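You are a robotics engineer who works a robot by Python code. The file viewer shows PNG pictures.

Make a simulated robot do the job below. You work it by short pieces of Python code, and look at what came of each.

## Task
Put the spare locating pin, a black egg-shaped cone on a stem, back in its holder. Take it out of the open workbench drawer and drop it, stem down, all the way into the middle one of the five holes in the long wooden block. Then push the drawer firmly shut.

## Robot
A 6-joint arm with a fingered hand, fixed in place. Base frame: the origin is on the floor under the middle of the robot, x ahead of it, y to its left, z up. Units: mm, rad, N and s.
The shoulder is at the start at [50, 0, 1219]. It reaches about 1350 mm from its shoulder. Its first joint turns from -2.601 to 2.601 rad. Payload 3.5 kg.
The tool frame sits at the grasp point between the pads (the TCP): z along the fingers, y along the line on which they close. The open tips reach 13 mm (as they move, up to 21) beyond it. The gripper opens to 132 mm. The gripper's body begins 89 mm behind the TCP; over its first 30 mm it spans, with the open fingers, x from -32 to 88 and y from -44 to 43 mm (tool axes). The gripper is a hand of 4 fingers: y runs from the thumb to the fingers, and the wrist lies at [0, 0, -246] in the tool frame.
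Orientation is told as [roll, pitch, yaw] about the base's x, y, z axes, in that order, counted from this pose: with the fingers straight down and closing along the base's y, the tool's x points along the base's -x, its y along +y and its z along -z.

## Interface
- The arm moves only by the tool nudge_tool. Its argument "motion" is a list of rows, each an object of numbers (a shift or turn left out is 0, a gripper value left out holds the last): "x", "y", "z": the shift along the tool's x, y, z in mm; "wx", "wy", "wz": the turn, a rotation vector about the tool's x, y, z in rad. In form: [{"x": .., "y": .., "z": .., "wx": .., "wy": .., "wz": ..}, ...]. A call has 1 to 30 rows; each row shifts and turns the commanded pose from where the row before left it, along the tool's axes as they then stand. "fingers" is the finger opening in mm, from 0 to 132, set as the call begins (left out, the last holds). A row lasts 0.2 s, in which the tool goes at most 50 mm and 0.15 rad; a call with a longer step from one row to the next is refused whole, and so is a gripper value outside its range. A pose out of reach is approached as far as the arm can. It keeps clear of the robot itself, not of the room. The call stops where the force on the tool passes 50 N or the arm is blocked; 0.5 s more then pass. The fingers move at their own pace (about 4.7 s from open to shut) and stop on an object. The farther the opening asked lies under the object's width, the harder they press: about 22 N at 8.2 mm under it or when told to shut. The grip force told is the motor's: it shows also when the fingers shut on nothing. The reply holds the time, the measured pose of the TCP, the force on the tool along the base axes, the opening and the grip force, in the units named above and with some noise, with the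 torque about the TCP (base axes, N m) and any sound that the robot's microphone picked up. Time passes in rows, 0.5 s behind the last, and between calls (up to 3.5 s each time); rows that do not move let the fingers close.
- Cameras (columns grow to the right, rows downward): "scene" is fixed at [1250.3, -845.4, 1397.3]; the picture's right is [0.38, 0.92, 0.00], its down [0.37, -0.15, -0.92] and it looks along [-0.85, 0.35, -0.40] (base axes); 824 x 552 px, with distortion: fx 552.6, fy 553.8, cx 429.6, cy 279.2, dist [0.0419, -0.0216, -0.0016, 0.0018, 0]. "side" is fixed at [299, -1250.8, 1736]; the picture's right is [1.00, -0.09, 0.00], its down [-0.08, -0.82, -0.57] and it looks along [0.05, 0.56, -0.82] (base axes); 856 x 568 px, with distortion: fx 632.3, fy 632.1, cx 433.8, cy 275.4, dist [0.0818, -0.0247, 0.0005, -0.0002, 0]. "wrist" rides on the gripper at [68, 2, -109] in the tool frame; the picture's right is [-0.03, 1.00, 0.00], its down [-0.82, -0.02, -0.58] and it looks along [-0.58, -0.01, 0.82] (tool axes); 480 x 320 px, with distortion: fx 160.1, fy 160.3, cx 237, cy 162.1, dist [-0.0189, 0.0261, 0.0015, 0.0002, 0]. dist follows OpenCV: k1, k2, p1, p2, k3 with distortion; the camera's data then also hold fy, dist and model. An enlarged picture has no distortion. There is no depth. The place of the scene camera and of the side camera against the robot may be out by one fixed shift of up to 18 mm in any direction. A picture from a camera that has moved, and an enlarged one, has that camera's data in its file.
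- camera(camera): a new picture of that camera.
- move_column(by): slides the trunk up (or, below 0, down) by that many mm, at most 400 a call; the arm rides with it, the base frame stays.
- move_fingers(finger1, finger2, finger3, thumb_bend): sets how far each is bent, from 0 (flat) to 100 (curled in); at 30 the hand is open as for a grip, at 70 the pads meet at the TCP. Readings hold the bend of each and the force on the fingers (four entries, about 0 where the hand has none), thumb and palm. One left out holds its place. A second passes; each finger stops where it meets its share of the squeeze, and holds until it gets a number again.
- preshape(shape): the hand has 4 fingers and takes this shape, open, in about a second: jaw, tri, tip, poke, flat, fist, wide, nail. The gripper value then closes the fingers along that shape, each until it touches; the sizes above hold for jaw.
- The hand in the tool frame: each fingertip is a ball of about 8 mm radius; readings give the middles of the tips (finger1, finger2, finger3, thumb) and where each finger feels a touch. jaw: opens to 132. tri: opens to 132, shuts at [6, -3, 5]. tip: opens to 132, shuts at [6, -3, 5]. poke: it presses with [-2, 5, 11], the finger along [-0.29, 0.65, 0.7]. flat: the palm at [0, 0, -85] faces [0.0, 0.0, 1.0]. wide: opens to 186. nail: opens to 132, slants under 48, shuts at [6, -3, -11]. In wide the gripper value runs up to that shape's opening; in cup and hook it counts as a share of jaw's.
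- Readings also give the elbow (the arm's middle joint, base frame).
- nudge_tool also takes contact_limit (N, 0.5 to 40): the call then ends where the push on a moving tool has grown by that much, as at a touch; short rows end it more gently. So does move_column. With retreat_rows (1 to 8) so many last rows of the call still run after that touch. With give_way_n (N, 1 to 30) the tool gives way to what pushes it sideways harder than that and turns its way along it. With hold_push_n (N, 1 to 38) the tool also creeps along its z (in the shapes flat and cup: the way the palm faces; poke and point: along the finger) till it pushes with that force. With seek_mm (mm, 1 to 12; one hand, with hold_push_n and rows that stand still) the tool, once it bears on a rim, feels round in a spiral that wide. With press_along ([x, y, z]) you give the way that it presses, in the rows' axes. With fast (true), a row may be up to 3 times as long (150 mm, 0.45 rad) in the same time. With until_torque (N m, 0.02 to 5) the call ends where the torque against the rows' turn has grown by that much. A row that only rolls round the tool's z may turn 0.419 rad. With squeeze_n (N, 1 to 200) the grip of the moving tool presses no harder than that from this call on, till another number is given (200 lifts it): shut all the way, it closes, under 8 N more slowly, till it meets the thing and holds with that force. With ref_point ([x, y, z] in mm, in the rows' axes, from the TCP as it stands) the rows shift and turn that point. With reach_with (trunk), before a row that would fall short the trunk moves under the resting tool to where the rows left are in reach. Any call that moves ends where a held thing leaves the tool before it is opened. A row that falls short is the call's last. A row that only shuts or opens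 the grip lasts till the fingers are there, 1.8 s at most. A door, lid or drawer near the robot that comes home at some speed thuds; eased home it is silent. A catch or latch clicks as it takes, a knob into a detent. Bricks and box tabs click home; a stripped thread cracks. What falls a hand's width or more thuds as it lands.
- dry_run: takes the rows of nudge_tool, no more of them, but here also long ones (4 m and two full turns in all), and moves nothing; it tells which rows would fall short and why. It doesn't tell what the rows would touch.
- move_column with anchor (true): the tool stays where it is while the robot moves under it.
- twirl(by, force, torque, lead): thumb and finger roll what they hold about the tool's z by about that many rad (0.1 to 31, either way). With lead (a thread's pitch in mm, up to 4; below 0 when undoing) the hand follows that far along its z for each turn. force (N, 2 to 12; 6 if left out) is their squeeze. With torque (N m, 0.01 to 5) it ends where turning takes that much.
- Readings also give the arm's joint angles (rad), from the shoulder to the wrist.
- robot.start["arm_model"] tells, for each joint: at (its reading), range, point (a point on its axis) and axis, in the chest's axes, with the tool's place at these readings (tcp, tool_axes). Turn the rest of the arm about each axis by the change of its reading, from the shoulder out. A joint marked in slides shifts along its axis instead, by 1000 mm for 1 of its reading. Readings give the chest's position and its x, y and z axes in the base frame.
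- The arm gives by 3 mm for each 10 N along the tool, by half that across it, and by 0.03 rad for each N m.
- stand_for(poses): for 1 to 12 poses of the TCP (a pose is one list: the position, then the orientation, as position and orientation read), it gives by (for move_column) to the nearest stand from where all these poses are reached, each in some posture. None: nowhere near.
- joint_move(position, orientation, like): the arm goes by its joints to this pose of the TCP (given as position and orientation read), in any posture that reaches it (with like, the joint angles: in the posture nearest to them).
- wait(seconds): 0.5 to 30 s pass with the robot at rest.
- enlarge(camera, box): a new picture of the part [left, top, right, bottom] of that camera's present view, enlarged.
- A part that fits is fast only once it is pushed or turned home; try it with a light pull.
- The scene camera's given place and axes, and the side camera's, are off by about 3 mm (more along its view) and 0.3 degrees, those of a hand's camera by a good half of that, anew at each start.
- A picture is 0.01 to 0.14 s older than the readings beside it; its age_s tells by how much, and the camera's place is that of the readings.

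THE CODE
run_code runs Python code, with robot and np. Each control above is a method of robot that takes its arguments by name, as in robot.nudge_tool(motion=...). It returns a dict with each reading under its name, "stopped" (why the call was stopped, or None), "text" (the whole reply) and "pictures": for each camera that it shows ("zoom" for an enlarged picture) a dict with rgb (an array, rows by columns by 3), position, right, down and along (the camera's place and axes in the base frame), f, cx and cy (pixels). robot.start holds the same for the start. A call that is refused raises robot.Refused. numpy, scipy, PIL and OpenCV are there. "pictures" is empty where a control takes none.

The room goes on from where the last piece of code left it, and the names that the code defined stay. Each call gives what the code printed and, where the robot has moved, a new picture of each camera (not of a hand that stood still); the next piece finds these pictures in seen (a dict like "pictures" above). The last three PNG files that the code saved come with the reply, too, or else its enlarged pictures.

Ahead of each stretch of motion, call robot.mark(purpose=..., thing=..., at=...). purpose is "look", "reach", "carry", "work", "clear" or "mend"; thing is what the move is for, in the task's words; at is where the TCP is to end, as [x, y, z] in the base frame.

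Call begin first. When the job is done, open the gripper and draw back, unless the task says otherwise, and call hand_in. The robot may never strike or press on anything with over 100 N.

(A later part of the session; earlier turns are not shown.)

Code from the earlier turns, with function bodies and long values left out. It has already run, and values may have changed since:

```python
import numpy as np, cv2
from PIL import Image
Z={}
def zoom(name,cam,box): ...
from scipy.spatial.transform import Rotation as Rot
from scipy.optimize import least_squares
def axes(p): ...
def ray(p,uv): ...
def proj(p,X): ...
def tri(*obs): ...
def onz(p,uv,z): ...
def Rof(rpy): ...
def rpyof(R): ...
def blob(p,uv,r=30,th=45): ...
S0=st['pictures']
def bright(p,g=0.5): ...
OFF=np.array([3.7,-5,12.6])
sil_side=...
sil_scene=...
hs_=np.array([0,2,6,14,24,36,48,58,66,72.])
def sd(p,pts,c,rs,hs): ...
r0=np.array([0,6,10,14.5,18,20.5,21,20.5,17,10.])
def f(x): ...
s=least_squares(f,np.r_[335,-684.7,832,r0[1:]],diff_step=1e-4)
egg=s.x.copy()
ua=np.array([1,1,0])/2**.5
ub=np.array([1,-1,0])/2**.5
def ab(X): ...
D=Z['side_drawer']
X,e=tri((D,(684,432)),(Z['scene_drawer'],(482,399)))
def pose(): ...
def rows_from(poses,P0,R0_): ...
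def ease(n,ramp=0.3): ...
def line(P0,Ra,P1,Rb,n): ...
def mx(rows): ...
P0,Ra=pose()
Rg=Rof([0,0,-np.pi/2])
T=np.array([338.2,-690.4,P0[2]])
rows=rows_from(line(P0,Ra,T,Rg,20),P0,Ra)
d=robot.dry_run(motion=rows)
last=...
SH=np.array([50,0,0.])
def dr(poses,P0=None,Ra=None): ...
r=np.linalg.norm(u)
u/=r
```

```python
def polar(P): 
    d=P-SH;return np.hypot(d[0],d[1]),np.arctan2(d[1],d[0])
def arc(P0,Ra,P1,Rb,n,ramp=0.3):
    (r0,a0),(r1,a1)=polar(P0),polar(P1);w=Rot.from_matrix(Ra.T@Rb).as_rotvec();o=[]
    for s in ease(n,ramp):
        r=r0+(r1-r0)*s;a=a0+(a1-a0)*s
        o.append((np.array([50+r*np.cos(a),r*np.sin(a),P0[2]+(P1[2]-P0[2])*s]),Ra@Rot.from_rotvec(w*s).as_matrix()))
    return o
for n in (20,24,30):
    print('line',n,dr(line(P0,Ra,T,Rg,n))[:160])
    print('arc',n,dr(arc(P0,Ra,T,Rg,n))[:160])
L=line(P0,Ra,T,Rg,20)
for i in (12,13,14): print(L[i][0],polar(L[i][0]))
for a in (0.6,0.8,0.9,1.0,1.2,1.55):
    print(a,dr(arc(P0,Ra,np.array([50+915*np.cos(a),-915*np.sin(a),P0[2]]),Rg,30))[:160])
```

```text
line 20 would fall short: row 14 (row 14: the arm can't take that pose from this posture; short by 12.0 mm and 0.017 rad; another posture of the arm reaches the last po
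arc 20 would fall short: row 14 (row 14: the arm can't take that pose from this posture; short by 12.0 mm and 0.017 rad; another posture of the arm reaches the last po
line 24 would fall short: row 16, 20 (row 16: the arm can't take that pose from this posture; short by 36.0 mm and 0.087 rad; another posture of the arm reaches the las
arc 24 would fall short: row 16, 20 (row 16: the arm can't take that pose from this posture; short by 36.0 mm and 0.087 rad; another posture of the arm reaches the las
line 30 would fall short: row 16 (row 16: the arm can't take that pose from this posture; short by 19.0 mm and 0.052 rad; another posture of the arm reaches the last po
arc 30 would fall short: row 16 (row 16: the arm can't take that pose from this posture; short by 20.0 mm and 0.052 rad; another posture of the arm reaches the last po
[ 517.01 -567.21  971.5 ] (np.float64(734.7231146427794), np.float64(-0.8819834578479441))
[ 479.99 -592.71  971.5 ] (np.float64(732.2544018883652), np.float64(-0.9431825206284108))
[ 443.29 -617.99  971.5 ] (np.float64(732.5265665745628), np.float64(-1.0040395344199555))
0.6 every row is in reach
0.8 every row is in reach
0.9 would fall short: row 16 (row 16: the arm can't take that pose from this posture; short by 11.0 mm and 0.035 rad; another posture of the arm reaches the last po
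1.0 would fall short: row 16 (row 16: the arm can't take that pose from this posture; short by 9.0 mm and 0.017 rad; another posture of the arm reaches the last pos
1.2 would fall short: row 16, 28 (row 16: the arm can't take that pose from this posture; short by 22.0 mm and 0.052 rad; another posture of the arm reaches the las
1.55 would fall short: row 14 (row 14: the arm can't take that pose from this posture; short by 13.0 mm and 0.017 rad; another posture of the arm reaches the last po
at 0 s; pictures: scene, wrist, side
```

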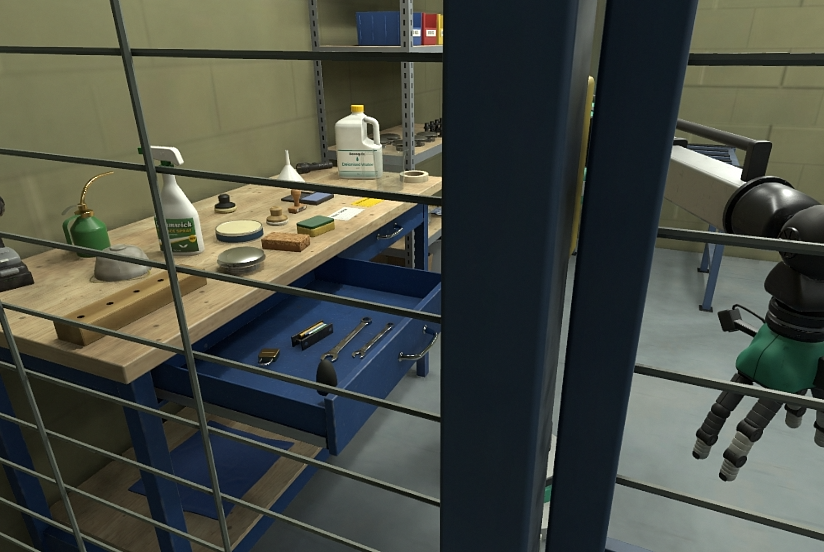

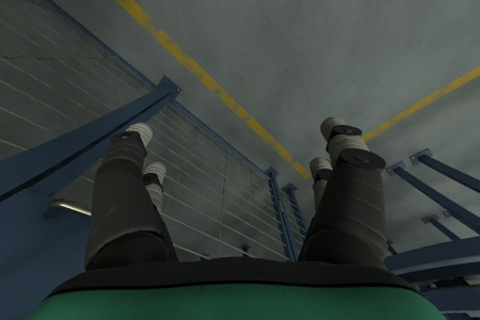

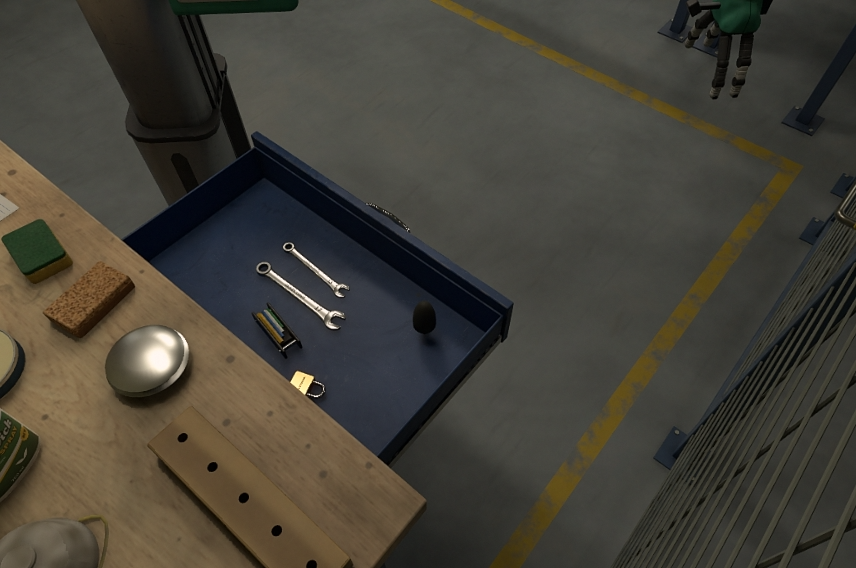

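```python
rows=rows_from(line(P0,Ra,T,Rg,20),P0,Ra)
robot.mark(purpose='reach',thing='spare locating pin',at=[338.2,-690.4,800])
last=robot.nudge_tool(motion=rows,fingers=62);print(last['text'])
```

```text
time: 1.7
position: [797.3, -373.9, 972.0]
orientation: [0.004, -0.003, -0.33]
contact_force: [0.2, -0.4, 0.0]
moment: [-0.01, 0.01, -0.04]
gripper_width: 52.0
finger_force: 0.1
shape: jaw
bend: [58.0, 58.0, 58.0, 52.0]
finger forces: [0.0, 0.1, 0.0, 0.0, 0.0, 0.0]
fingertips: [[17.8, 28.1, 4.1], [-17.7, 27.9, 3.8], [-18.5, -28.2, 4.1], [18.8, -37.9, 4.6]]
joint angles: [0.468, 0.0, 0.154, 0.201, 0.005, -1.567, -1.707]
elbow: [704.7, -330.8, 1220.1]
out of reach, approached as far as the arm can: row 6 (row 6: the arm can't take that pose from this posture; short by 22.0 mm and 0.052 rad)
joints allow a turn about the tool's z of: [4.712, -1.222]
trunk travel left (down, up): [-884.0, 86.0]
chest position: [1.0, 0.1, 1218.0]
chest axes: [[1.0, -0.0001, 0.0001], [0.0001, 1.0, 0.0001], [-0.0001, -0.0001, 1.0]]
at 2 s; pictures: scene, wrist, side
```

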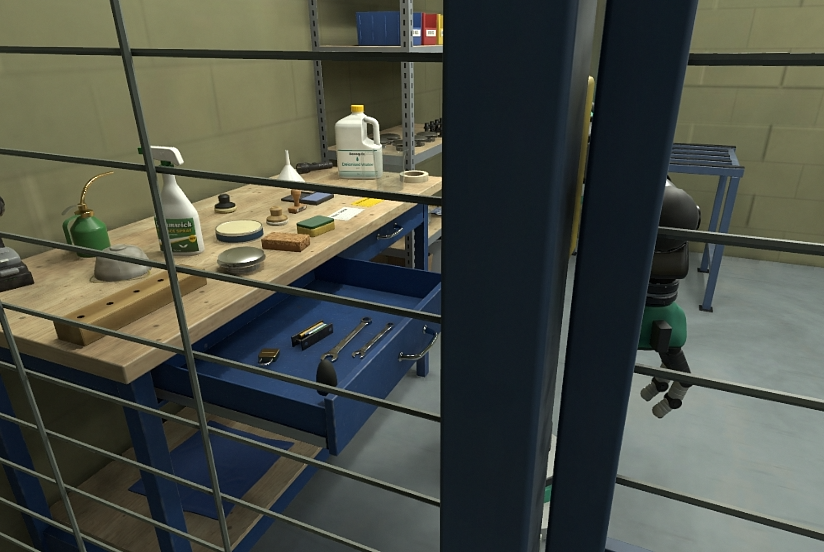

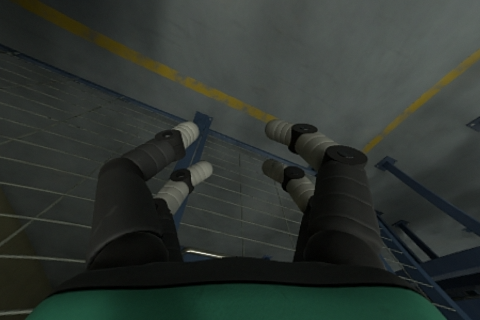

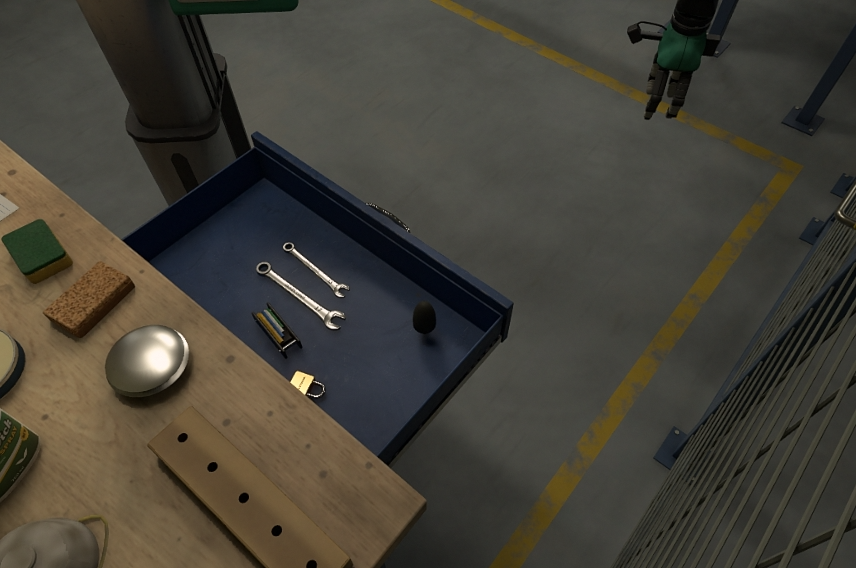

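```python
c=robot.camera(camera='wrist');print(c['text'])
P0,Ra=pose()
Ra_=Rof([0,0,last['orientation'][2]])
T=np.array([338.2,-690.4,P0[2]])
def drr(rows): return robot.dry_run(motion=rows)['text'].replace("the arm can't take that pose from this posture; ","").split('\n')
for nm,RR in (('meas',Ra),('level',Ra_)):
  for dz in (-1,-0.5,0,0.5,1):
    for n in (17,30):
        rows=rows_from([(p+[0,0,dz],r) for p,r in line(P0,Ra_,T,Rg,n)],P0,RR)
        t=drr(rows);print(nm,dz,n,t[0][:120],t[1][54:80])
```

```text
taken
meas -1 17 would fall short: row 7, 12, 14 (row 7: short by 22.0 mm and 0.052 rad; no clear posture reaches the last pose from here  [[370.0, -673.0, 973.0], 
meas -1 30 would fall short: row 7, 14 (row 7: short by 11.0 mm and 0.017 rad; no clear posture reaches the last pose from here; wi  [[370.0, -673.0, 973.0], 
meas -0.5 17 would fall short: row 4, 12, 14 (row 4: short by 24.0 mm and 0.052 rad; no clear posture reaches the last pose from here  [[370.0, -673.0, 974.0], 
meas -0.5 30 would fall short: row 4, 13, 25 (row 4: short by 7.0 mm and 0.017 rad; no clear posture reaches the last pose from here;  [[370.0, -673.0, 974.0], 
meas 0 17 would fall short: row 2, 10, 14 (row 2: short by 10.0 mm and 0.017 rad; no clear posture reaches the last pose from here  [[370.0, -673.0, 974.0], 
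meas 0 30 would fall short: row 3, 12, 16 (row 3: short by 11.0 mm and 0.017 rad; no clear posture reaches the last pose from here  [[370.0, -673.0, 974.0], 
meas 0.5 17 would fall short: row 2, 10, 14 (row 2: short by 20.0 mm and 0.035 rad; no clear posture reaches the last pose from here  [[370.0, -673.0, 975.0], 
meas 0.5 30 would fall short: row 2, 12, 16 (row 2: short by 7.0 mm and 0.017 rad; no clear posture reaches the last pose from here;  [[370.0, -673.0, 975.0], 
meas 1 17 would fall short: row 1, 8, 14 (row 1: short by 4.0 mm and 0.0 rad; no clear posture reaches the last pose from here; it  [[370.0, -673.0, 975.0], 
meas 1 30 would fall short: row 2, 12, 16 (row 2: short by 8.0 mm and 0.017 rad; no clear posture reaches the last pose from here;  [[370.0, -673.0, 975.0], 
level -1 17 would fall short: row 8, 14 (row 8: short by 11.0 mm and 0.017 rad; no clear posture reaches the last pose from here; wi  [[370.0, -673.0, 971.0], 
level -1 30 would fall short: row 8, 16 (row 8: short by 13.0 mm and 0.017 rad; no clear posture reaches the last pose from here; wi  [[370.0, -673.0, 971.0], 
level -0.5 17 would fall short: row 4, 14 (row 4: short by 12.0 mm and 0.035 rad; no clear posture reaches the last pose from here; wi  [[370.0, -673.0, 971.0], 
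level -0.5 30 would fall short: row 4, 14 (row 4: short by 7.0 mm and 0.017 rad; no clear posture reaches the last pose from here; wit  [[370.0, -673.0, 971.0], 
level 0 17 would fall short: row 2, 13 (row 2: short by 10.0 mm and 0.017 rad; no clear posture reaches the last pose from here; wi  [[370.0, -673.0, 972.0], 
level 0 30 would fall short: row 3, 14 (row 3: short by 11.0 mm and 0.017 rad; no clear posture reaches the last pose from here; wi  [[370.0, -673.0, 972.0], 
level 0.5 17 would fall short: row 2, 13 (row 2: short by 20.0 mm and 0.035 rad; no clear posture reaches the last pose from here; wi  [[370.0, -673.0, 972.0], 
level 0.5 30 would fall short: row 2, 14 (row 2: short by 7.0 mm and 0.017 rad; no clear posture reaches the last pose from here; wit  [[370.0, -673.0, 972.0], 
level 1 17 would fall short: row 1, 12, 16 (row 1: short by 4.0 mm and 0.0 rad; no clear posture reaches the last pose from here; w  [[370.0, -673.0, 973.0], 
level 1 30 would fall short: row 2, 14 (row 2: short by 8.0 mm and 0.017 rad; no clear posture reaches the last pose from here; wit  [[370.0, -673.0, 973.0],
at 2 s; pictures: scene, wrist, side
```

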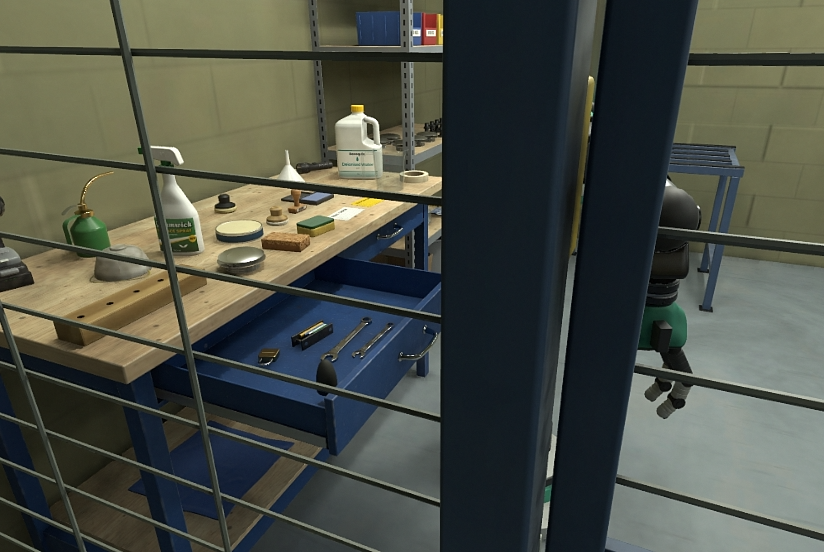

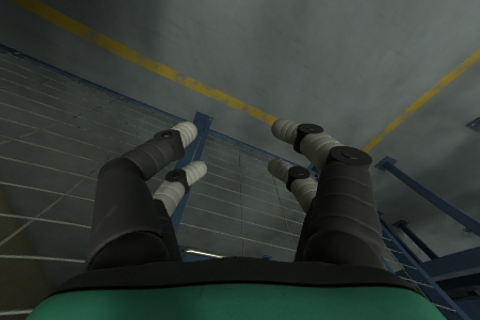

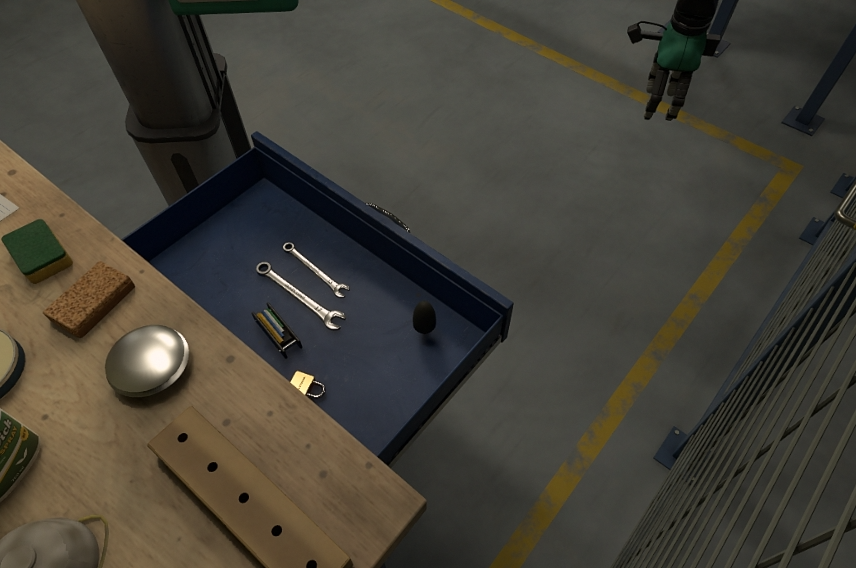

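```python
import re
def short(rows):
    t=drr(rows);return t[0][:t[0].find(';')] if 'short' in t[0] else t[0]
for dz in (-6,-4,-3,-2.5,-2,-1.5):
    for n in (17,30):
        rows=rows_from([(p+[0,0,dz],r) for p,r in line(P0,Ra_,T,Rg,n)],P0,Ra_)
        print(dz,n,short(rows))
for sl in (-0.1,-0.2,-0.4,-1):
    rows=rows_from([(p+[0,0,-0.5+sl*i],r) for i,(p,r) in enumerate(line(P0,Ra_,T,Rg,17))],P0,Ra_)
    print('slope',sl,short(rows))
print(drr([{'z':0}]*30))
for z in (0.5,1,2,5,-1,-2): print(z,drr([{'z':z}]*20)[0][:200])
```

```text
-6 17 would fall short: row 1, 12, 16 (row 1: short by 7.0 mm and 0.017 rad
-6 30 would fall short: row 1, 12, 16 (row 1: short by 5.0 mm and 0.0 rad
-4 17 would fall short: row 14 (row 14: short by 13.0 mm and 0.035 rad
-4 30 would fall short: row 16 (row 16: short by 12.0 mm and 0.035 rad
-3 17 would fall short: row 14 (row 14: short by 39.0 mm and 0.087 rad
-3 30 would fall short: row 14 (row 14: short by 13.0 mm and 0.035 rad
-2.5 17 would fall short: row 13 (row 13: short by 10.0 mm and 0.017 rad
-2.5 30 would fall short: row 14 (row 14: short by 26.0 mm and 0.052 rad
-2 17 would fall short: row 13 (row 13: short by 31.0 mm and 0.07 rad
-2 30 would fall short: row 13 (row 13: short by 23.0 mm and 0.052 rad
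-1.5 17 would fall short: row 12, 16 (row 12: short by 22.0 mm and 0.052 rad
-1.5 30 would fall short: row 12, 16 (row 12: short by 12.0 mm and 0.035 rad
slope -0.1 would fall short: row 12 (row 12: short by 11.0 mm and 0.017 rad
slope -0.2 would fall short: row 14 (row 14: short by 39.0 mm and 0.087 rad
slope -0.4 every row is in reach
slope -1 would fall short: row 5, 9, 15 (row 5: short by 10.0 mm and 0.017 rad
['every row is in reach', 'fingertips at the last pose, as now bent (base frame): [[789.0, -336.0, 972.0], [823.0, -348.0, 972.0], [800.0, -416.0, 972.0], [765.0, -406.0, 972.0]]']
0.5 every row is in reach
1 would fall short: row 19 (row 19: short by 3.0 mm and 0.0 rad; no clear posture reaches the last pose from here; with reach_with the robot looks for a place from which the rows are in reach)
2 would fall short: row 3, 5, 7, 9, 11, 13, 15, 17, 19 (row 3: short by 3.0 mm and 0.0 rad; no clear posture reaches the last pose from here; with reach_with the robot looks for a place from which the r
5 would fall short: row 1, 2, 3, 4, 5, 6, 7, 8, 9, 10, 11, 12, 13, 14, 15, 16, 17, 18, 19, 20 (row 1: short by 4.0 mm and 0.0 rad; no clear posture reaches the last pose from here; with reach_with the r
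-1 would fall short: row 2, 7, 10, 13, 16 (row 2: short by 4.0 mm and 0.0 rad; no clear posture reaches the last pose from here; with reach_with the robot looks for a place from which the rows are in rea
-2 would fall short: row 1, 4, 6, 8, 10, 12, 14, 16, 18, 20 (row 1: short by 4.0 mm and 0.0 rad; no clear posture reaches the last pose from here; with reach_with the robot looks for a place from which t
at 2 s; pictures: scene, wrist, side
```

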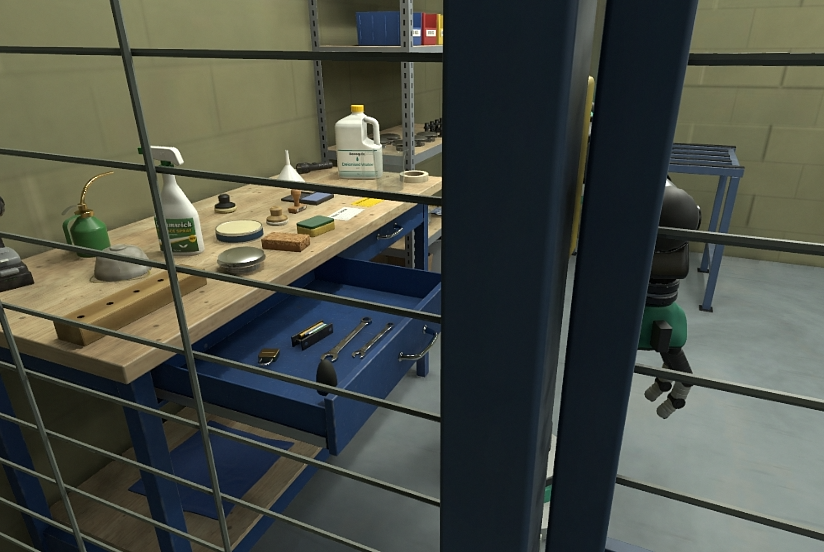

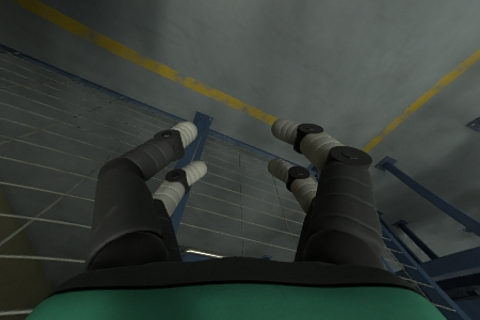

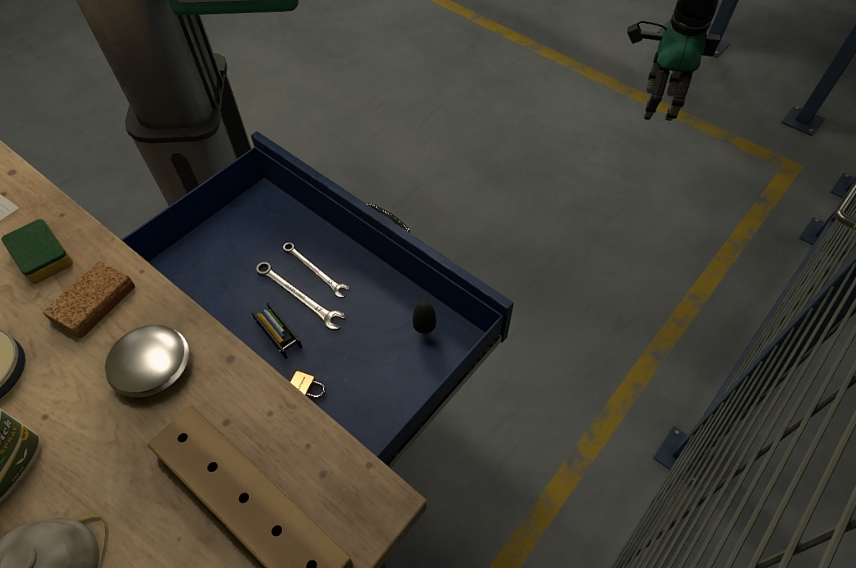

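```python
def like_for(P,yaw):
    r,a=polar(np.array(P,float));s=(r-480)/1000
    return [float(-a),0,float(s/2),float(s/2),0,-1.571,float(-1.571+a-yaw)]
def jm(P,rpy,like,dzs=(0,-1,1,-2,2,-3,3)):
    global last
    for dz in dzs:
        try:
            last=robot.joint_move(position=[float(P[0]),float(P[1]),float(P[2]+dz)],orientation=[float(x) for x in rpy],like=like)
            print('dz',dz);print(last['text']);return True
        except robot.Refused as e: print('refused',dz,e)
    return False
robot.mark(purpose='reach',thing='spare locating pin',at=[338.2,-690.4,795])
jm([338.2,-690.4,971.5],[0,0,-np.pi/2],like_for(T,-np.pi/2))
```

```text
dz 0
time: 5.1
position: [338.0, -690.4, 973.0]
orientation: [-0.001, 0.0, -1.569]
contact_force: [-0.3, -0.1, 0.2]
moment: [0.04, 0.01, 0.03]
gripper_width: 61.7
finger_force: 0.0
shape: jaw
bend: [51.0, 51.0, 51.0, 51.0]
finger forces: [0.1, 0.1, 0.1, 0.1, 0.0, 0.0]
fingertips: [[18.5, 38.6, 5.9], [-18.3, 38.9, 6.2], [-18.6, -38.2, 5.8], [18.0, -38.7, 4.2]]
joint angles: [1.175, 0.0, 0.113, 0.155, -0.002, -1.573, -1.178]
elbow: [301.1, -600.3, 1215.4]
trunk travel left (down, up): [-884.0, 86.0]
chest position: [1.0, 0.2, 1218.0]
chest axes: [[1.0, -0.0001, 0.0], [0.0001, 1.0, 0.0], [0.0, 0.0, 1.0]]
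at 5 s; pictures: scene, wrist, side
```

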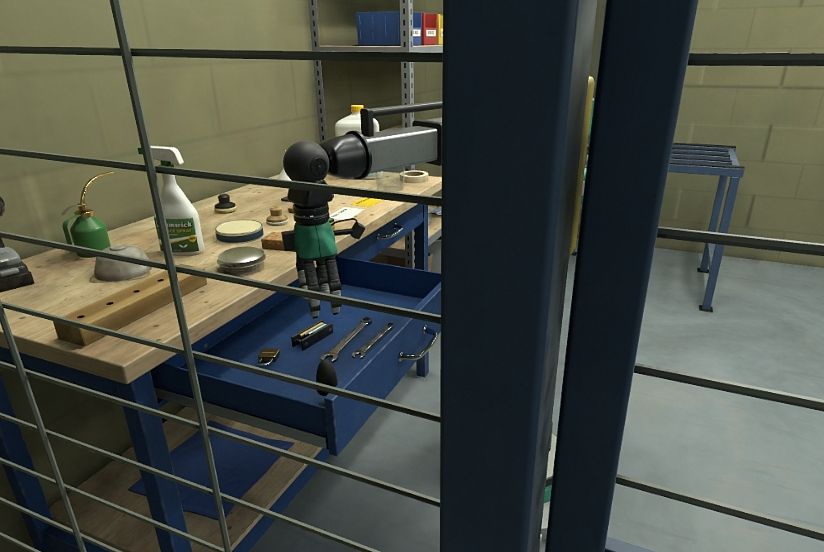

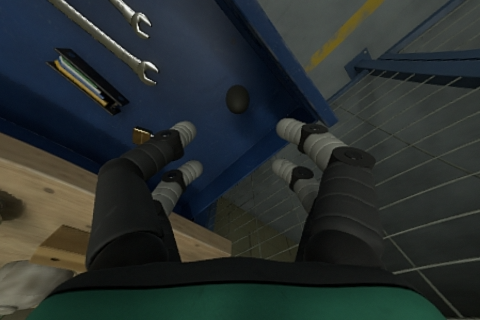

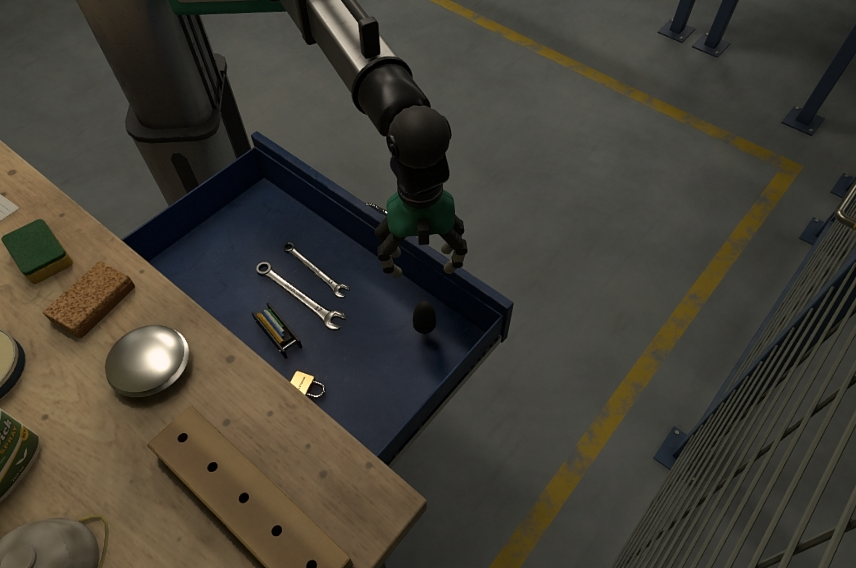

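```python
H1=dict(last)
zoom('side_h1','side',[355,205,495,298]);zoom('scene_h1','scene',[260,245,390,332]);zoom('wrist_h1','wrist',[197,73,277,127])
for n in ('side_h1','scene_h1','wrist_h1'):
    im=bright(Z[n],0.6).copy()
    P,R=pose();tips=np.array(last['fingertips'])@R.T+P
    if n!='wrist_h1':
        for uv in proj(Z[n],tips-OFF): cv2.circle(im,tuple(int(round(x)) for x in uv),3,(255,0,0),-1);print(n,uv)
    else:
        for uv in proj(Z[n],[[338.2,-690.4,z] for z in (843,800,780)]): cv2.circle(im,tuple(int(round(x)) for x in uv),3,(255,0,0),-1);print(n,uv)
    Image.fromarray(im).save(n+'.png')
```

```text
side_h1 (569, 856, 3) {'position': array([  299. , -1250.8,  1736. ]), 'right': array([ 1.  , -0.09,  0.  ]), 'down': array([-0.08, -0.82, -0.57]), 'along': array([ 0.05,  0.56, -0.82]), 'f': 3865.7, 'cx': 481.5, 'cy': 430.3, 'age_s': 0.073}
scene_h1 (549, 824, 3) {'position': array([1250.3, -845.4, 1397.3]), 'right': array([0.38, 0.92, 0.  ]), 'down': array([ 0.37, -0.15, -0.92]), 'along': array([-0.85,  0.35, -0.4 ]), 'f': 3495.9, 'cx': 1072.5, 'cy': 215.6, 'age_s': 0.129}
wrist_h1 (320, 480, 3) {'position': array([ 339.5, -622.2, 1082.2]), 'right': array([ 1.  , -0.02, -0.  ]), 'down': array([-0.02, -0.82,  0.58]), 'along': array([-0.02, -0.58, -0.82]), 'f': 941.4, 'cx': 239.9, 'cy': 526.1, 'age_s': 0.024}
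side_h1 [559.91 268.22]
side_h1 [576.74 387.23]
side_h1 [265.68 411.1 ]
side_h1 [254.34 288.62]
scene_h1 [471.13 402.73]
scene_h1 [340.94 427.  ]
scene_h1 [286.28 315.83]
scene_h1 [407.94 290.36]
wrist_h1 [243.79 194.48]
wrist_h1 [243.72 150.83]
wrist_h1 [243.7  134.18]
at 5 s; pictures: side_h1.png, scene_h1.png, wrist_h1.png
```

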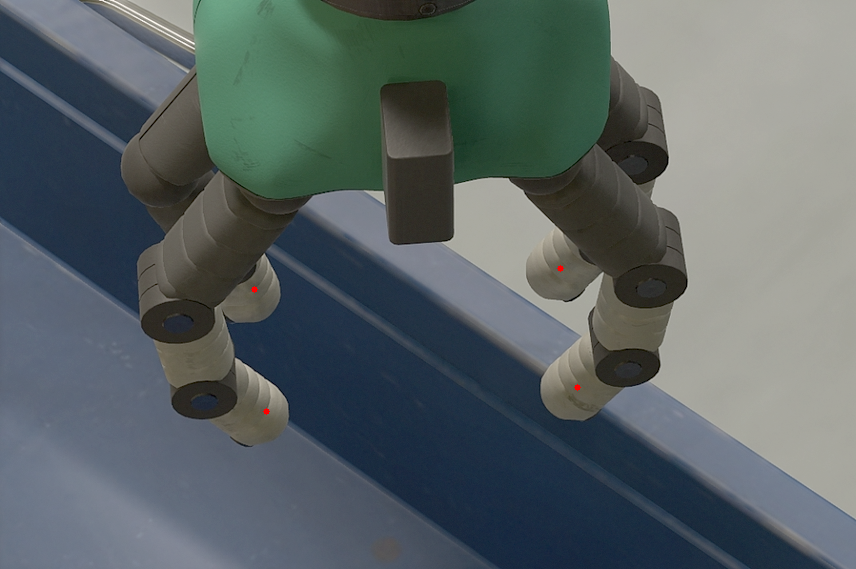

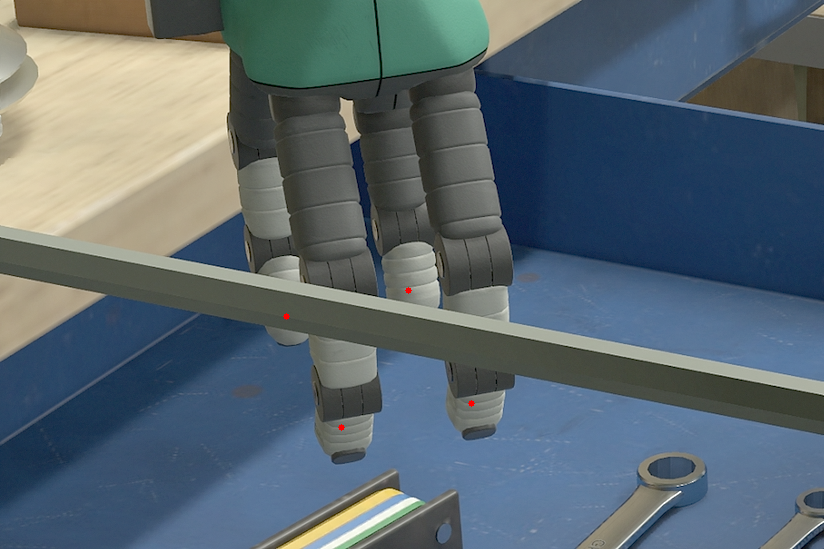

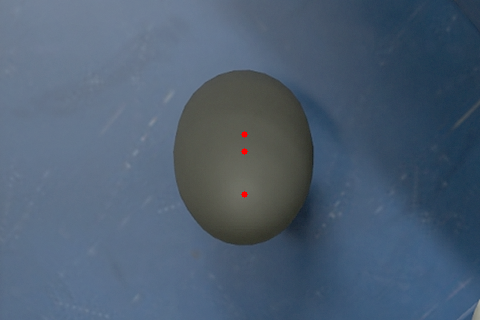

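```python
P,R=pose();tips=np.array(last['fingertips'])@R.T+P
obs_s=[(555,271),(570,392),(260,414),(252,294)];obs_c=[(475,408),(344,430),(290,318),(411,293)]
ds=[tri((Z['side_h1'],a),(Z['scene_h1'],b))[0]-t for a,b,t in zip(obs_s,obs_c,tips)]
print(np.array(ds));OFF1=-np.mean(ds,0);print(OFF1)
for n,a,b in [('f1 mid',(633,163),(439,266)),('f2 dist',(627,368),(316,395))]:
    X,e=tri((Z['side_h1'],a),(Z['scene_h1'],b));print(n,X+OFF1-P,e)
from scipy.interpolate import PchipInterpolator as PI
def eggpts(c):
    hh=np.linspace(0,72,60);rr=np.sqrt(np.maximum(PI(hs_,np.r_[0,egg[3:]]**2)(hh),0));th=np.linspace(0,2*np.pi,72)
    return np.stack([c[0]+np.outer(rr,np.cos(th)),c[1]+np.outer(rr,np.sin(th)),c[2]-hh[:,None]+0*th],-1).reshape(-1,3)
for O in (OFF,OFF1):
    uv=proj(Z['wrist_h1'],eggpts(egg[:3]+O));print(egg[:3]+O,uv.min(0),uv.max(0))
```

```text
[[ -4.8    6.15 -15.05]
 [ -5.35   5.71 -14.77]
 [ -5.21   5.96 -14.42]
 [ -4.48   5.5  -14.4 ]]
[ 4.96 -5.83 14.66]
f1 mid [55.85  9.   47.03] [0.49, 0.49]
f2 dist [ 51.39 -26.54  12.56] [0.27, 0.27]
[ 338.15 -690.4   842.76] [172.85  57.36] [314.25 231.8 ]
[ 339.41 -691.23  844.82] [176.98  61.6 ] [319.02 237.19]
at 5 s; pictures: none, as the robot has not moved
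```

```python
robot.mark(purpose='reach',thing='spare locating pin',at=[339.2,-691.5,797])
last=robot.move_column(by=-176);print(last['text'])
H2=dict(last)
zoom('side_h2','side',[355,265,495,358]);zoom('scene_h2','scene',[265,325,395,412]);zoom('wrist_h2','wrist',[147,95,327,215])
for n in ('side_h2','scene_h2','wrist_h2'):
    im=bright(Z[n],0.6).copy()
    P,R=pose();tips=np.array(last['fingertips'])@R.T+P
    for uv in proj(Z[n],tips-(OFF1 if n[0]=='s' else 0)): cv2.circle(im,tuple(int(round(x)) for x in uv),2,(255,0,0),-1);print(n,uv)
    Image.fromarray(im).save(n+'.png')
```

```text
time: 7.4
position: [338.3, -690.6, 796.1]
orientation: [-0.003, -0.001, -1.569]
contact_force: [0.5, 0.3, 0.2]
moment: [0.0, -0.01, 0.01]
gripper_width: 61.7
finger_force: 0.1
shape: jaw
bend: [51.0, 51.0, 51.0, 51.0]
finger forces: [0.1, 0.1, 0.1, 0.1, 0.0, 0.0]
fingertips: [[18.5, 38.6, 5.9], [-18.3, 38.9, 6.2], [-18.6, -38.2, 5.8], [18.0, -38.7, 4.2]]
joint angles: [1.175, 0.0, 0.113, 0.155, -0.003, -1.569, -1.178]
elbow: [298.5, -599.2, 1048.0]
trunk travel left (down, up): [-708.0, 262.0]
chest position: [-1.1, -0.1, 1042.8]
chest axes: [[1.0, 0.0, 0.0], [0.0, 1.0, 0.0], [0.0, 0.0, 1.0]]
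side_h2 (569, 856, 3) {'position': array([  299. , -1250.8,  1736. ]), 'right': array([ 1.  , -0.09,  0.  ]), 'down': array([-0.08, -0.82, -0.57]), 'along': array([ 0.05,  0.56, -0.82]), 'f': 3868.9, 'cx': 481.6, 'cy': 63.8, 'age_s': 0.126}
scene_h2 (549, 824, 3) {'position': array([1250.3, -845.4, 1397.3]), 'right': array([0.38, 0.92, 0.  ]), 'down': array([ 0.37, -0.15, -0.92]), 'along': array([-0.85,  0.35, -0.4 ]), 'f': 3499.1, 'cx': 1041.6, 'cy': -289.1, 'age_s': 0.116}
wrist_h2 (320, 480, 3) {'position': array([ 339.3, -620.8,  906.1]), 'right': array([ 1.  , -0.02, -0.  ]), 'down': array([-0.02, -0.81,  0.58]), 'along': array([-0.01, -0.58, -0.81]), 'f': 425.3, 'cx': 239.9, 'cy': 179.3, 'age_s': 0.044}
side_h2 [546.25 270.74]
side_h2 [560.59 380.71]
side_h2 [290.99 402.65]
side_h2 [280.72 290.11]
scene_h2 [481.92 427.14]
scene_h2 [361.24 456.24]
scene_h2 [307.06 320.6 ]
scene_h2 [420.34 291.13]
wrist_h2 [373.53  89.56]
wrist_h2 [357.04 190.18]
wrist_h2 [131.98 195.77]
wrist_h2 [107.78  99.3 ]
at 7 s; pictures: scene, wrist, side, side_h2.png, scene_h2.png, wrist_h2.png
```

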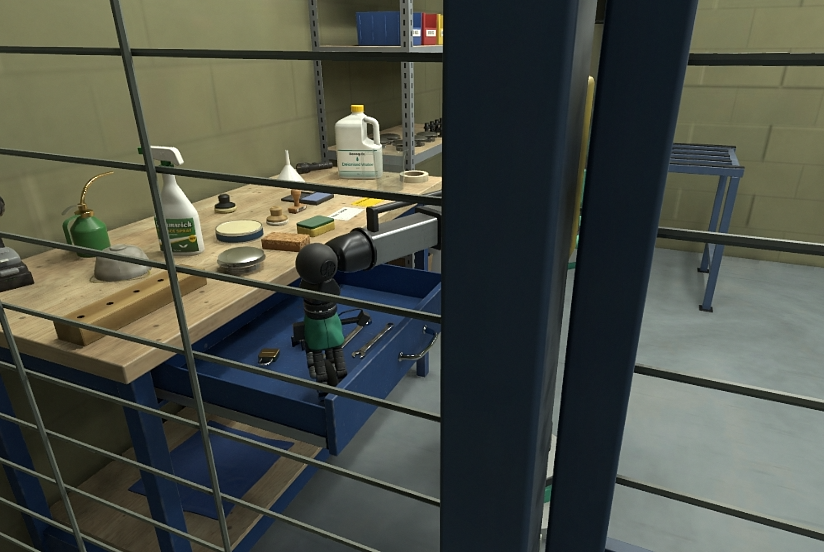

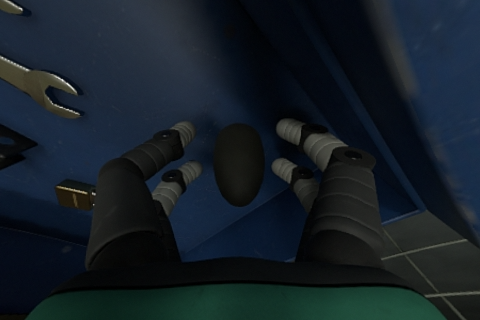

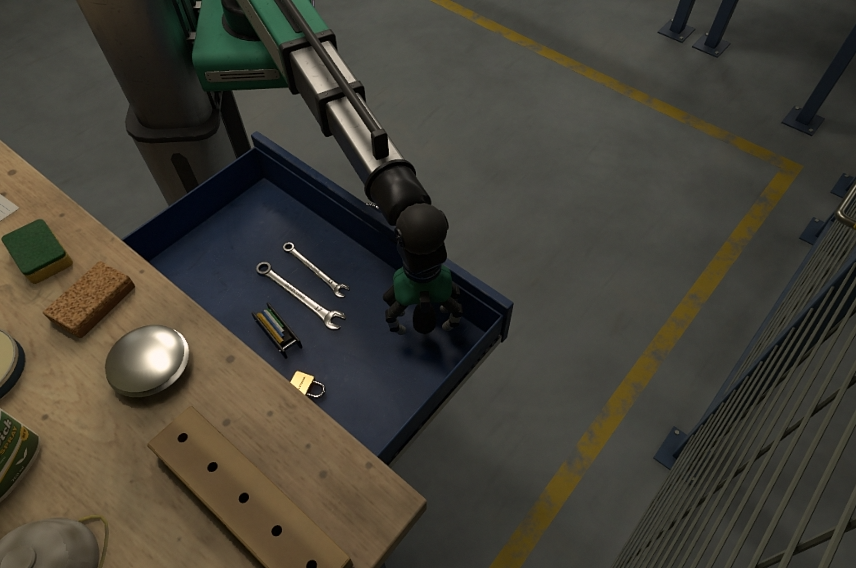

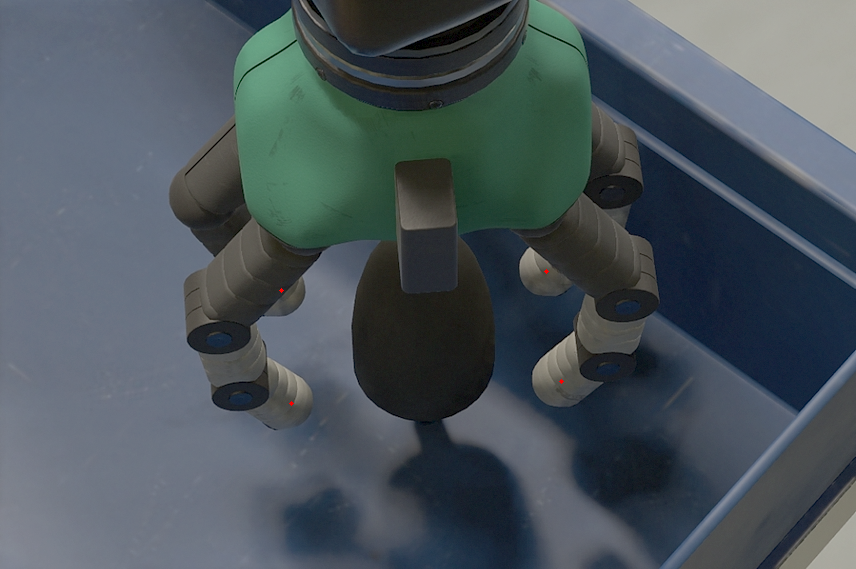

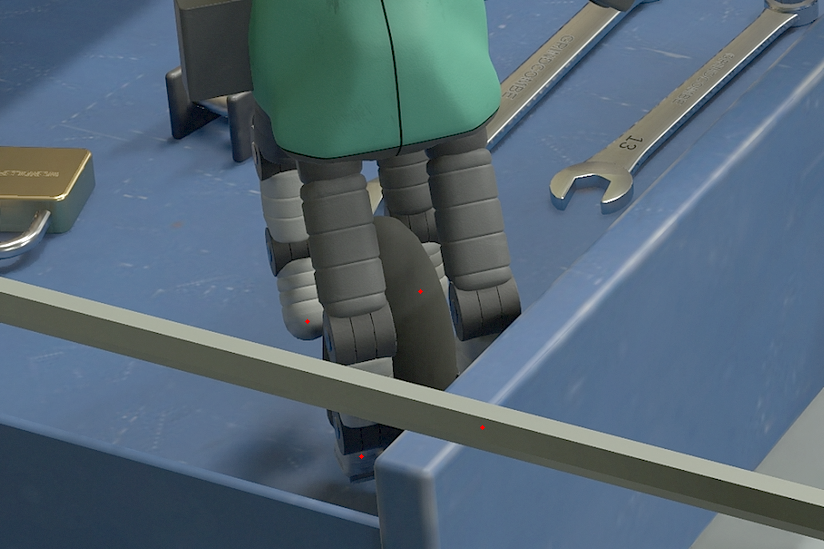

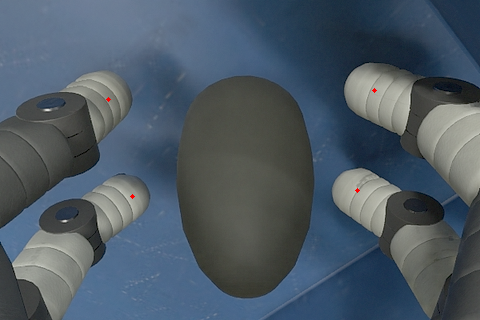

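```python
def shift_rows(d,n=1):
    P,R=pose();Rl=Rof([0,0,last['orientation'][2]]);v=Rl.T@np.array(d,float)/n
    return [dict(x=float(v[0]),y=float(v[1]),z=float(v[2]))]*n
robot.mark(purpose='reach',thing='spare locating pin',at=[339.4,-691.3,797])
last=robot.nudge_tool(motion=shift_rows([1.1,-0.7,0])+[{'x':0}]*12,fingers=0,squeeze_n=7);print(last['text'])
def views(tag,boxes,pts=None,off=None):
    for cam,box in boxes.items():
        n=cam+'_'+tag;r=robot.enlarge(camera=cam,box=box);Z[n]=r['pictures']['zoom']
        im=bright(Z[n],0.6).copy()
        if pts is not None:
            for uv in proj(Z[n],pts-((OFF1 if off is None else off) if cam!='wrist' else 0)): cv2.circle(im,tuple(int(round(x)) for x in uv),2,(255,0,0),-1);print(n,uv)
        Image.fromarray(im).save(n+'.png')
def tipsw():
    P,R=pose();return np.array(last['fingertips'])@R.T+P
H3=dict(last)
views('h3',{'side':[355,265,495,358],'scene':[265,325,395,412],'wrist':[147,95,327,215]},tipsw())
```

```text
time: 10.5
position: [339.8, -691.5, 796.4]
orientation: [-0.003, -0.001, -1.569]
contact_force: [0.3, -0.1, 0.2]
mean force: [-0.06, 0.04, 0.14]
moment: [-0.02, 0.01, 0.0]
gripper_width: 22.7
finger_force: 6.7
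shape: jaw
bend: [64.0, 64.0, 63.0, 63.0]
finger forces: [5.1, 5.8, 6.6, 0.0, 4.4, 0.1]
fingertips: [[18.6, 17.7, 5.4], [-18.6, 18.8, 4.5], [-18.3, -18.3, 5.6], [18.4, -18.8, 5.2]]
touch: [[13.5, 13.9, 5.1], [-15.3, 13.6, 5.3], [-15.8, -14.8, 4.9], [13.9, -15.4, 5.1]]
joint angles: [1.173, 0.0, 0.113, 0.155, -0.003, -1.569, -1.176]
elbow: [301.4, -597.7, 1043.4]
joints allow a turn about the tool's z of: [4.189, -1.745]
trunk travel left (down, up): [-708.0, 262.0]
chest position: [-1.1, -0.2, 1043.3]
chest axes: [[1.0, 0.0, 0.0], [0.0, 1.0, 0.0001], [0.0, -0.0001, 1.0]]
side_h3 [480.09 276.89]
side_h3 [496.18 386.08]
side_h3 [366.19 397.56]
side_h3 [354.69 287.02]
scene_h3 [463.52 390.93]
scene_h3 [343.35 417.57]
scene_h3 [319.09 355.44]
scene_h3 [434.71 328.23]
wrist_h3 [301.22  90.32]
wrist_h3 [298.16 194.72]
wrist_h3 [188.5  194.06]
wrist_h3 [174.82  93.99]
at 10 s; pictures: scene, wrist, side, side_h3.png, scene_h3.png, wrist_h3.png
```

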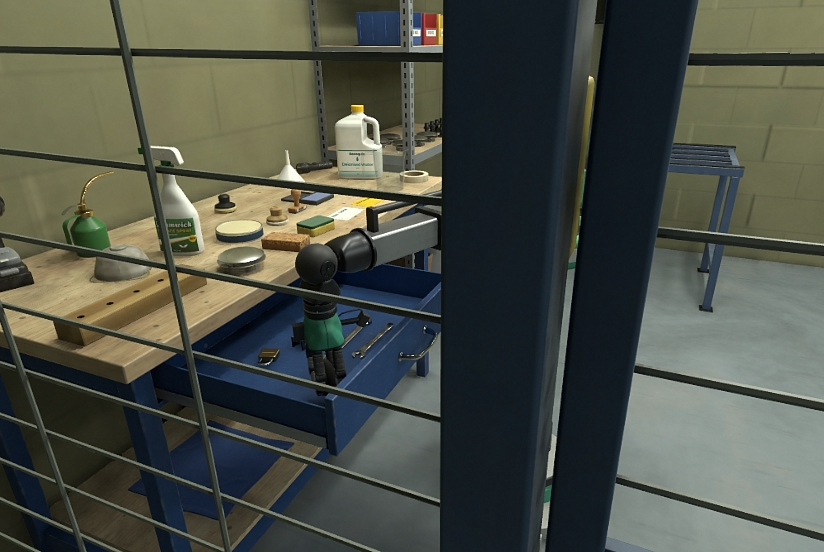

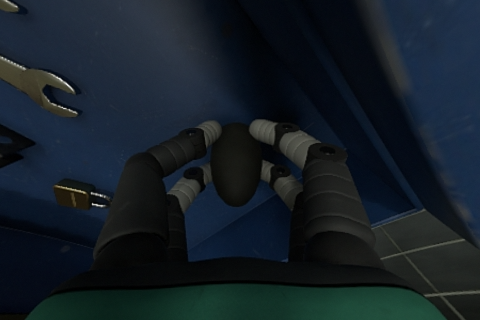

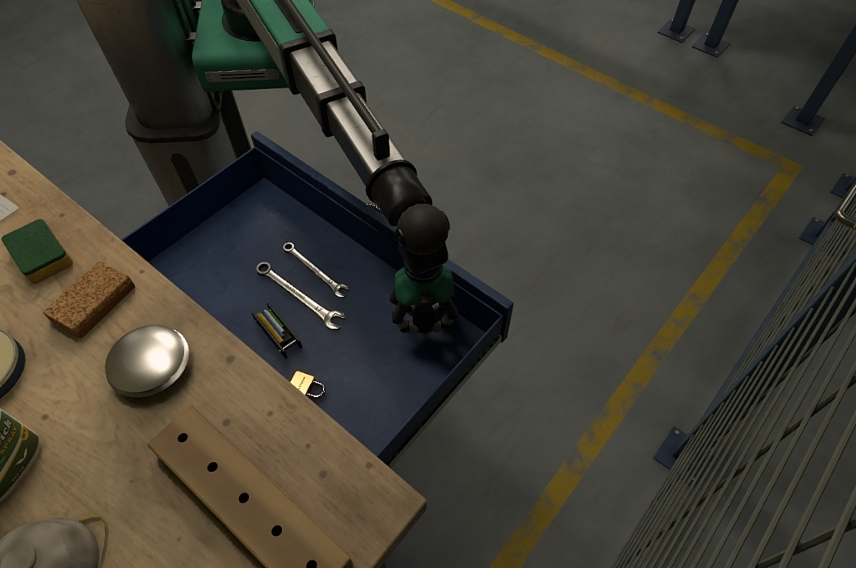

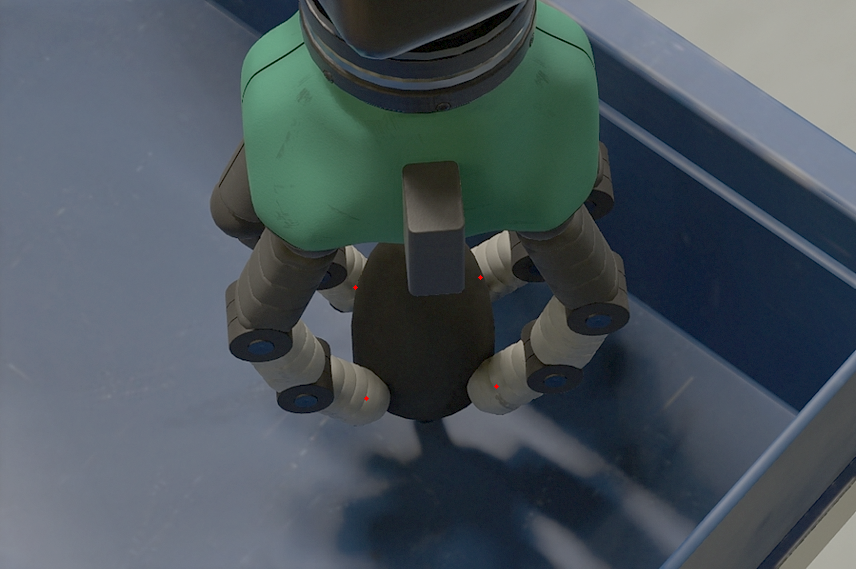

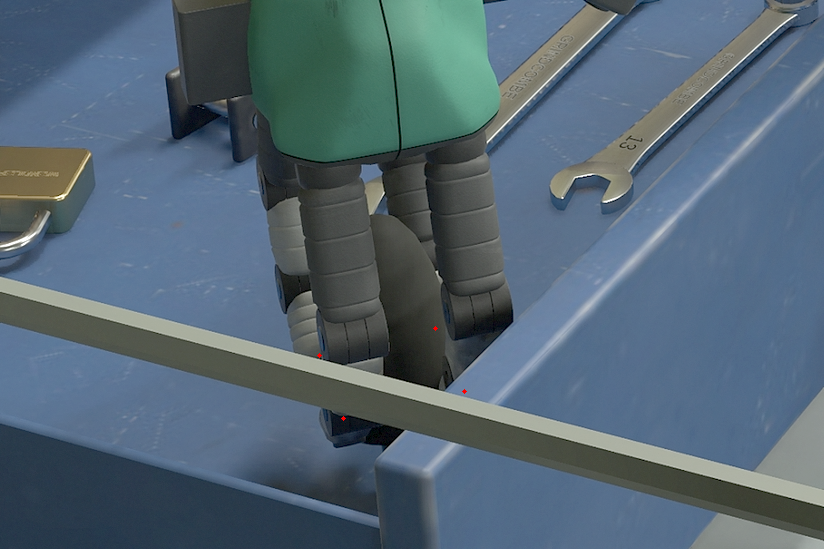

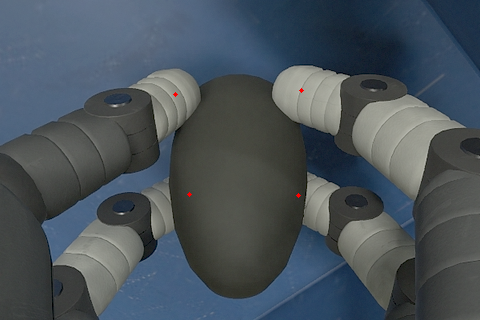

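```python
robot.mark(purpose='carry',thing='spare locating pin',at=[339.6,-691.5,1010])
last=robot.move_column(by=214);print(last['text'])
H4=dict(last)
P,R=pose()
def boxat(cam,X,w):
    uv=proj(S0[cam],X)[0];h=w*2/3
    return [int(round(v)) for v in (uv[0]-w/2,uv[1]-h/2,uv[0]+w/2,uv[1]+h/2)]
views('h4',{'side':boxat('side',P-OFF1-[0,0,10],140),'scene':boxat('scene',P-OFF1-[0,0,5],130),'wrist':[147,95,327,215]},np.array([P,P+R@[0,0,48]]))
print('bottle',tri((S0['side'],(-5,460)),(S0['scene'],(182,247))),onz(S0['scene'],(182,250),884))
```

```text
time: 13.4
position: [339.4, -691.4, 1010.7]
orientation: [-0.003, -0.001, -1.569]
contact_force: [1.2, -1.2, -0.9]
moment: [-0.02, 0.0, -0.01]
gripper_width: 21.8
finger_force: 7.5
shape: jaw
bend: [64.0, 64.0, 63.0, 63.0]
finger forces: [5.7, 6.4, 7.0, 0.0, 4.9, 0.0]
fingertips: [[18.6, 17.7, 5.4], [-18.6, 18.8, 4.5], [-18.3, -18.3, 5.6], [18.7, -18.2, 5.7]]
touch: [[14.0, 13.8, 5.7], [-15.3, 14.3, 4.8], [-15.3, -15.1, 5.4], [13.5, -14.6, 5.0]]
joint angles: [1.173, 0.0, 0.113, 0.155, -0.003, -1.569, -1.176]
elbow: [300.3, -600.2, 1258.3]
trunk travel left (down, up): [-922.0, 48.0]
chest position: [0.8, -0.6, 1256.9]
chest axes: [[1.0, 0.0, 0.0], [0.0, 1.0, 0.0001], [0.0, -0.0001, 1.0]]
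side_h4 [424.34 259.41]
side_h4 [426.6  374.87]
scene_h4 [408.24 258.29]
scene_h4 [421.47 409.96]
wrist_h4 [238.96 157.09]
wrist_h4 [239.09  91.71]
bottle (array([-239.21, -919.2 ,  899.48]), [4.97, 4.97]) [-253.04 -925.59  884.  ]
at 13 s; pictures: scene, wrist, side, side_h4.png, scene_h4.png, wrist_h4.png
```

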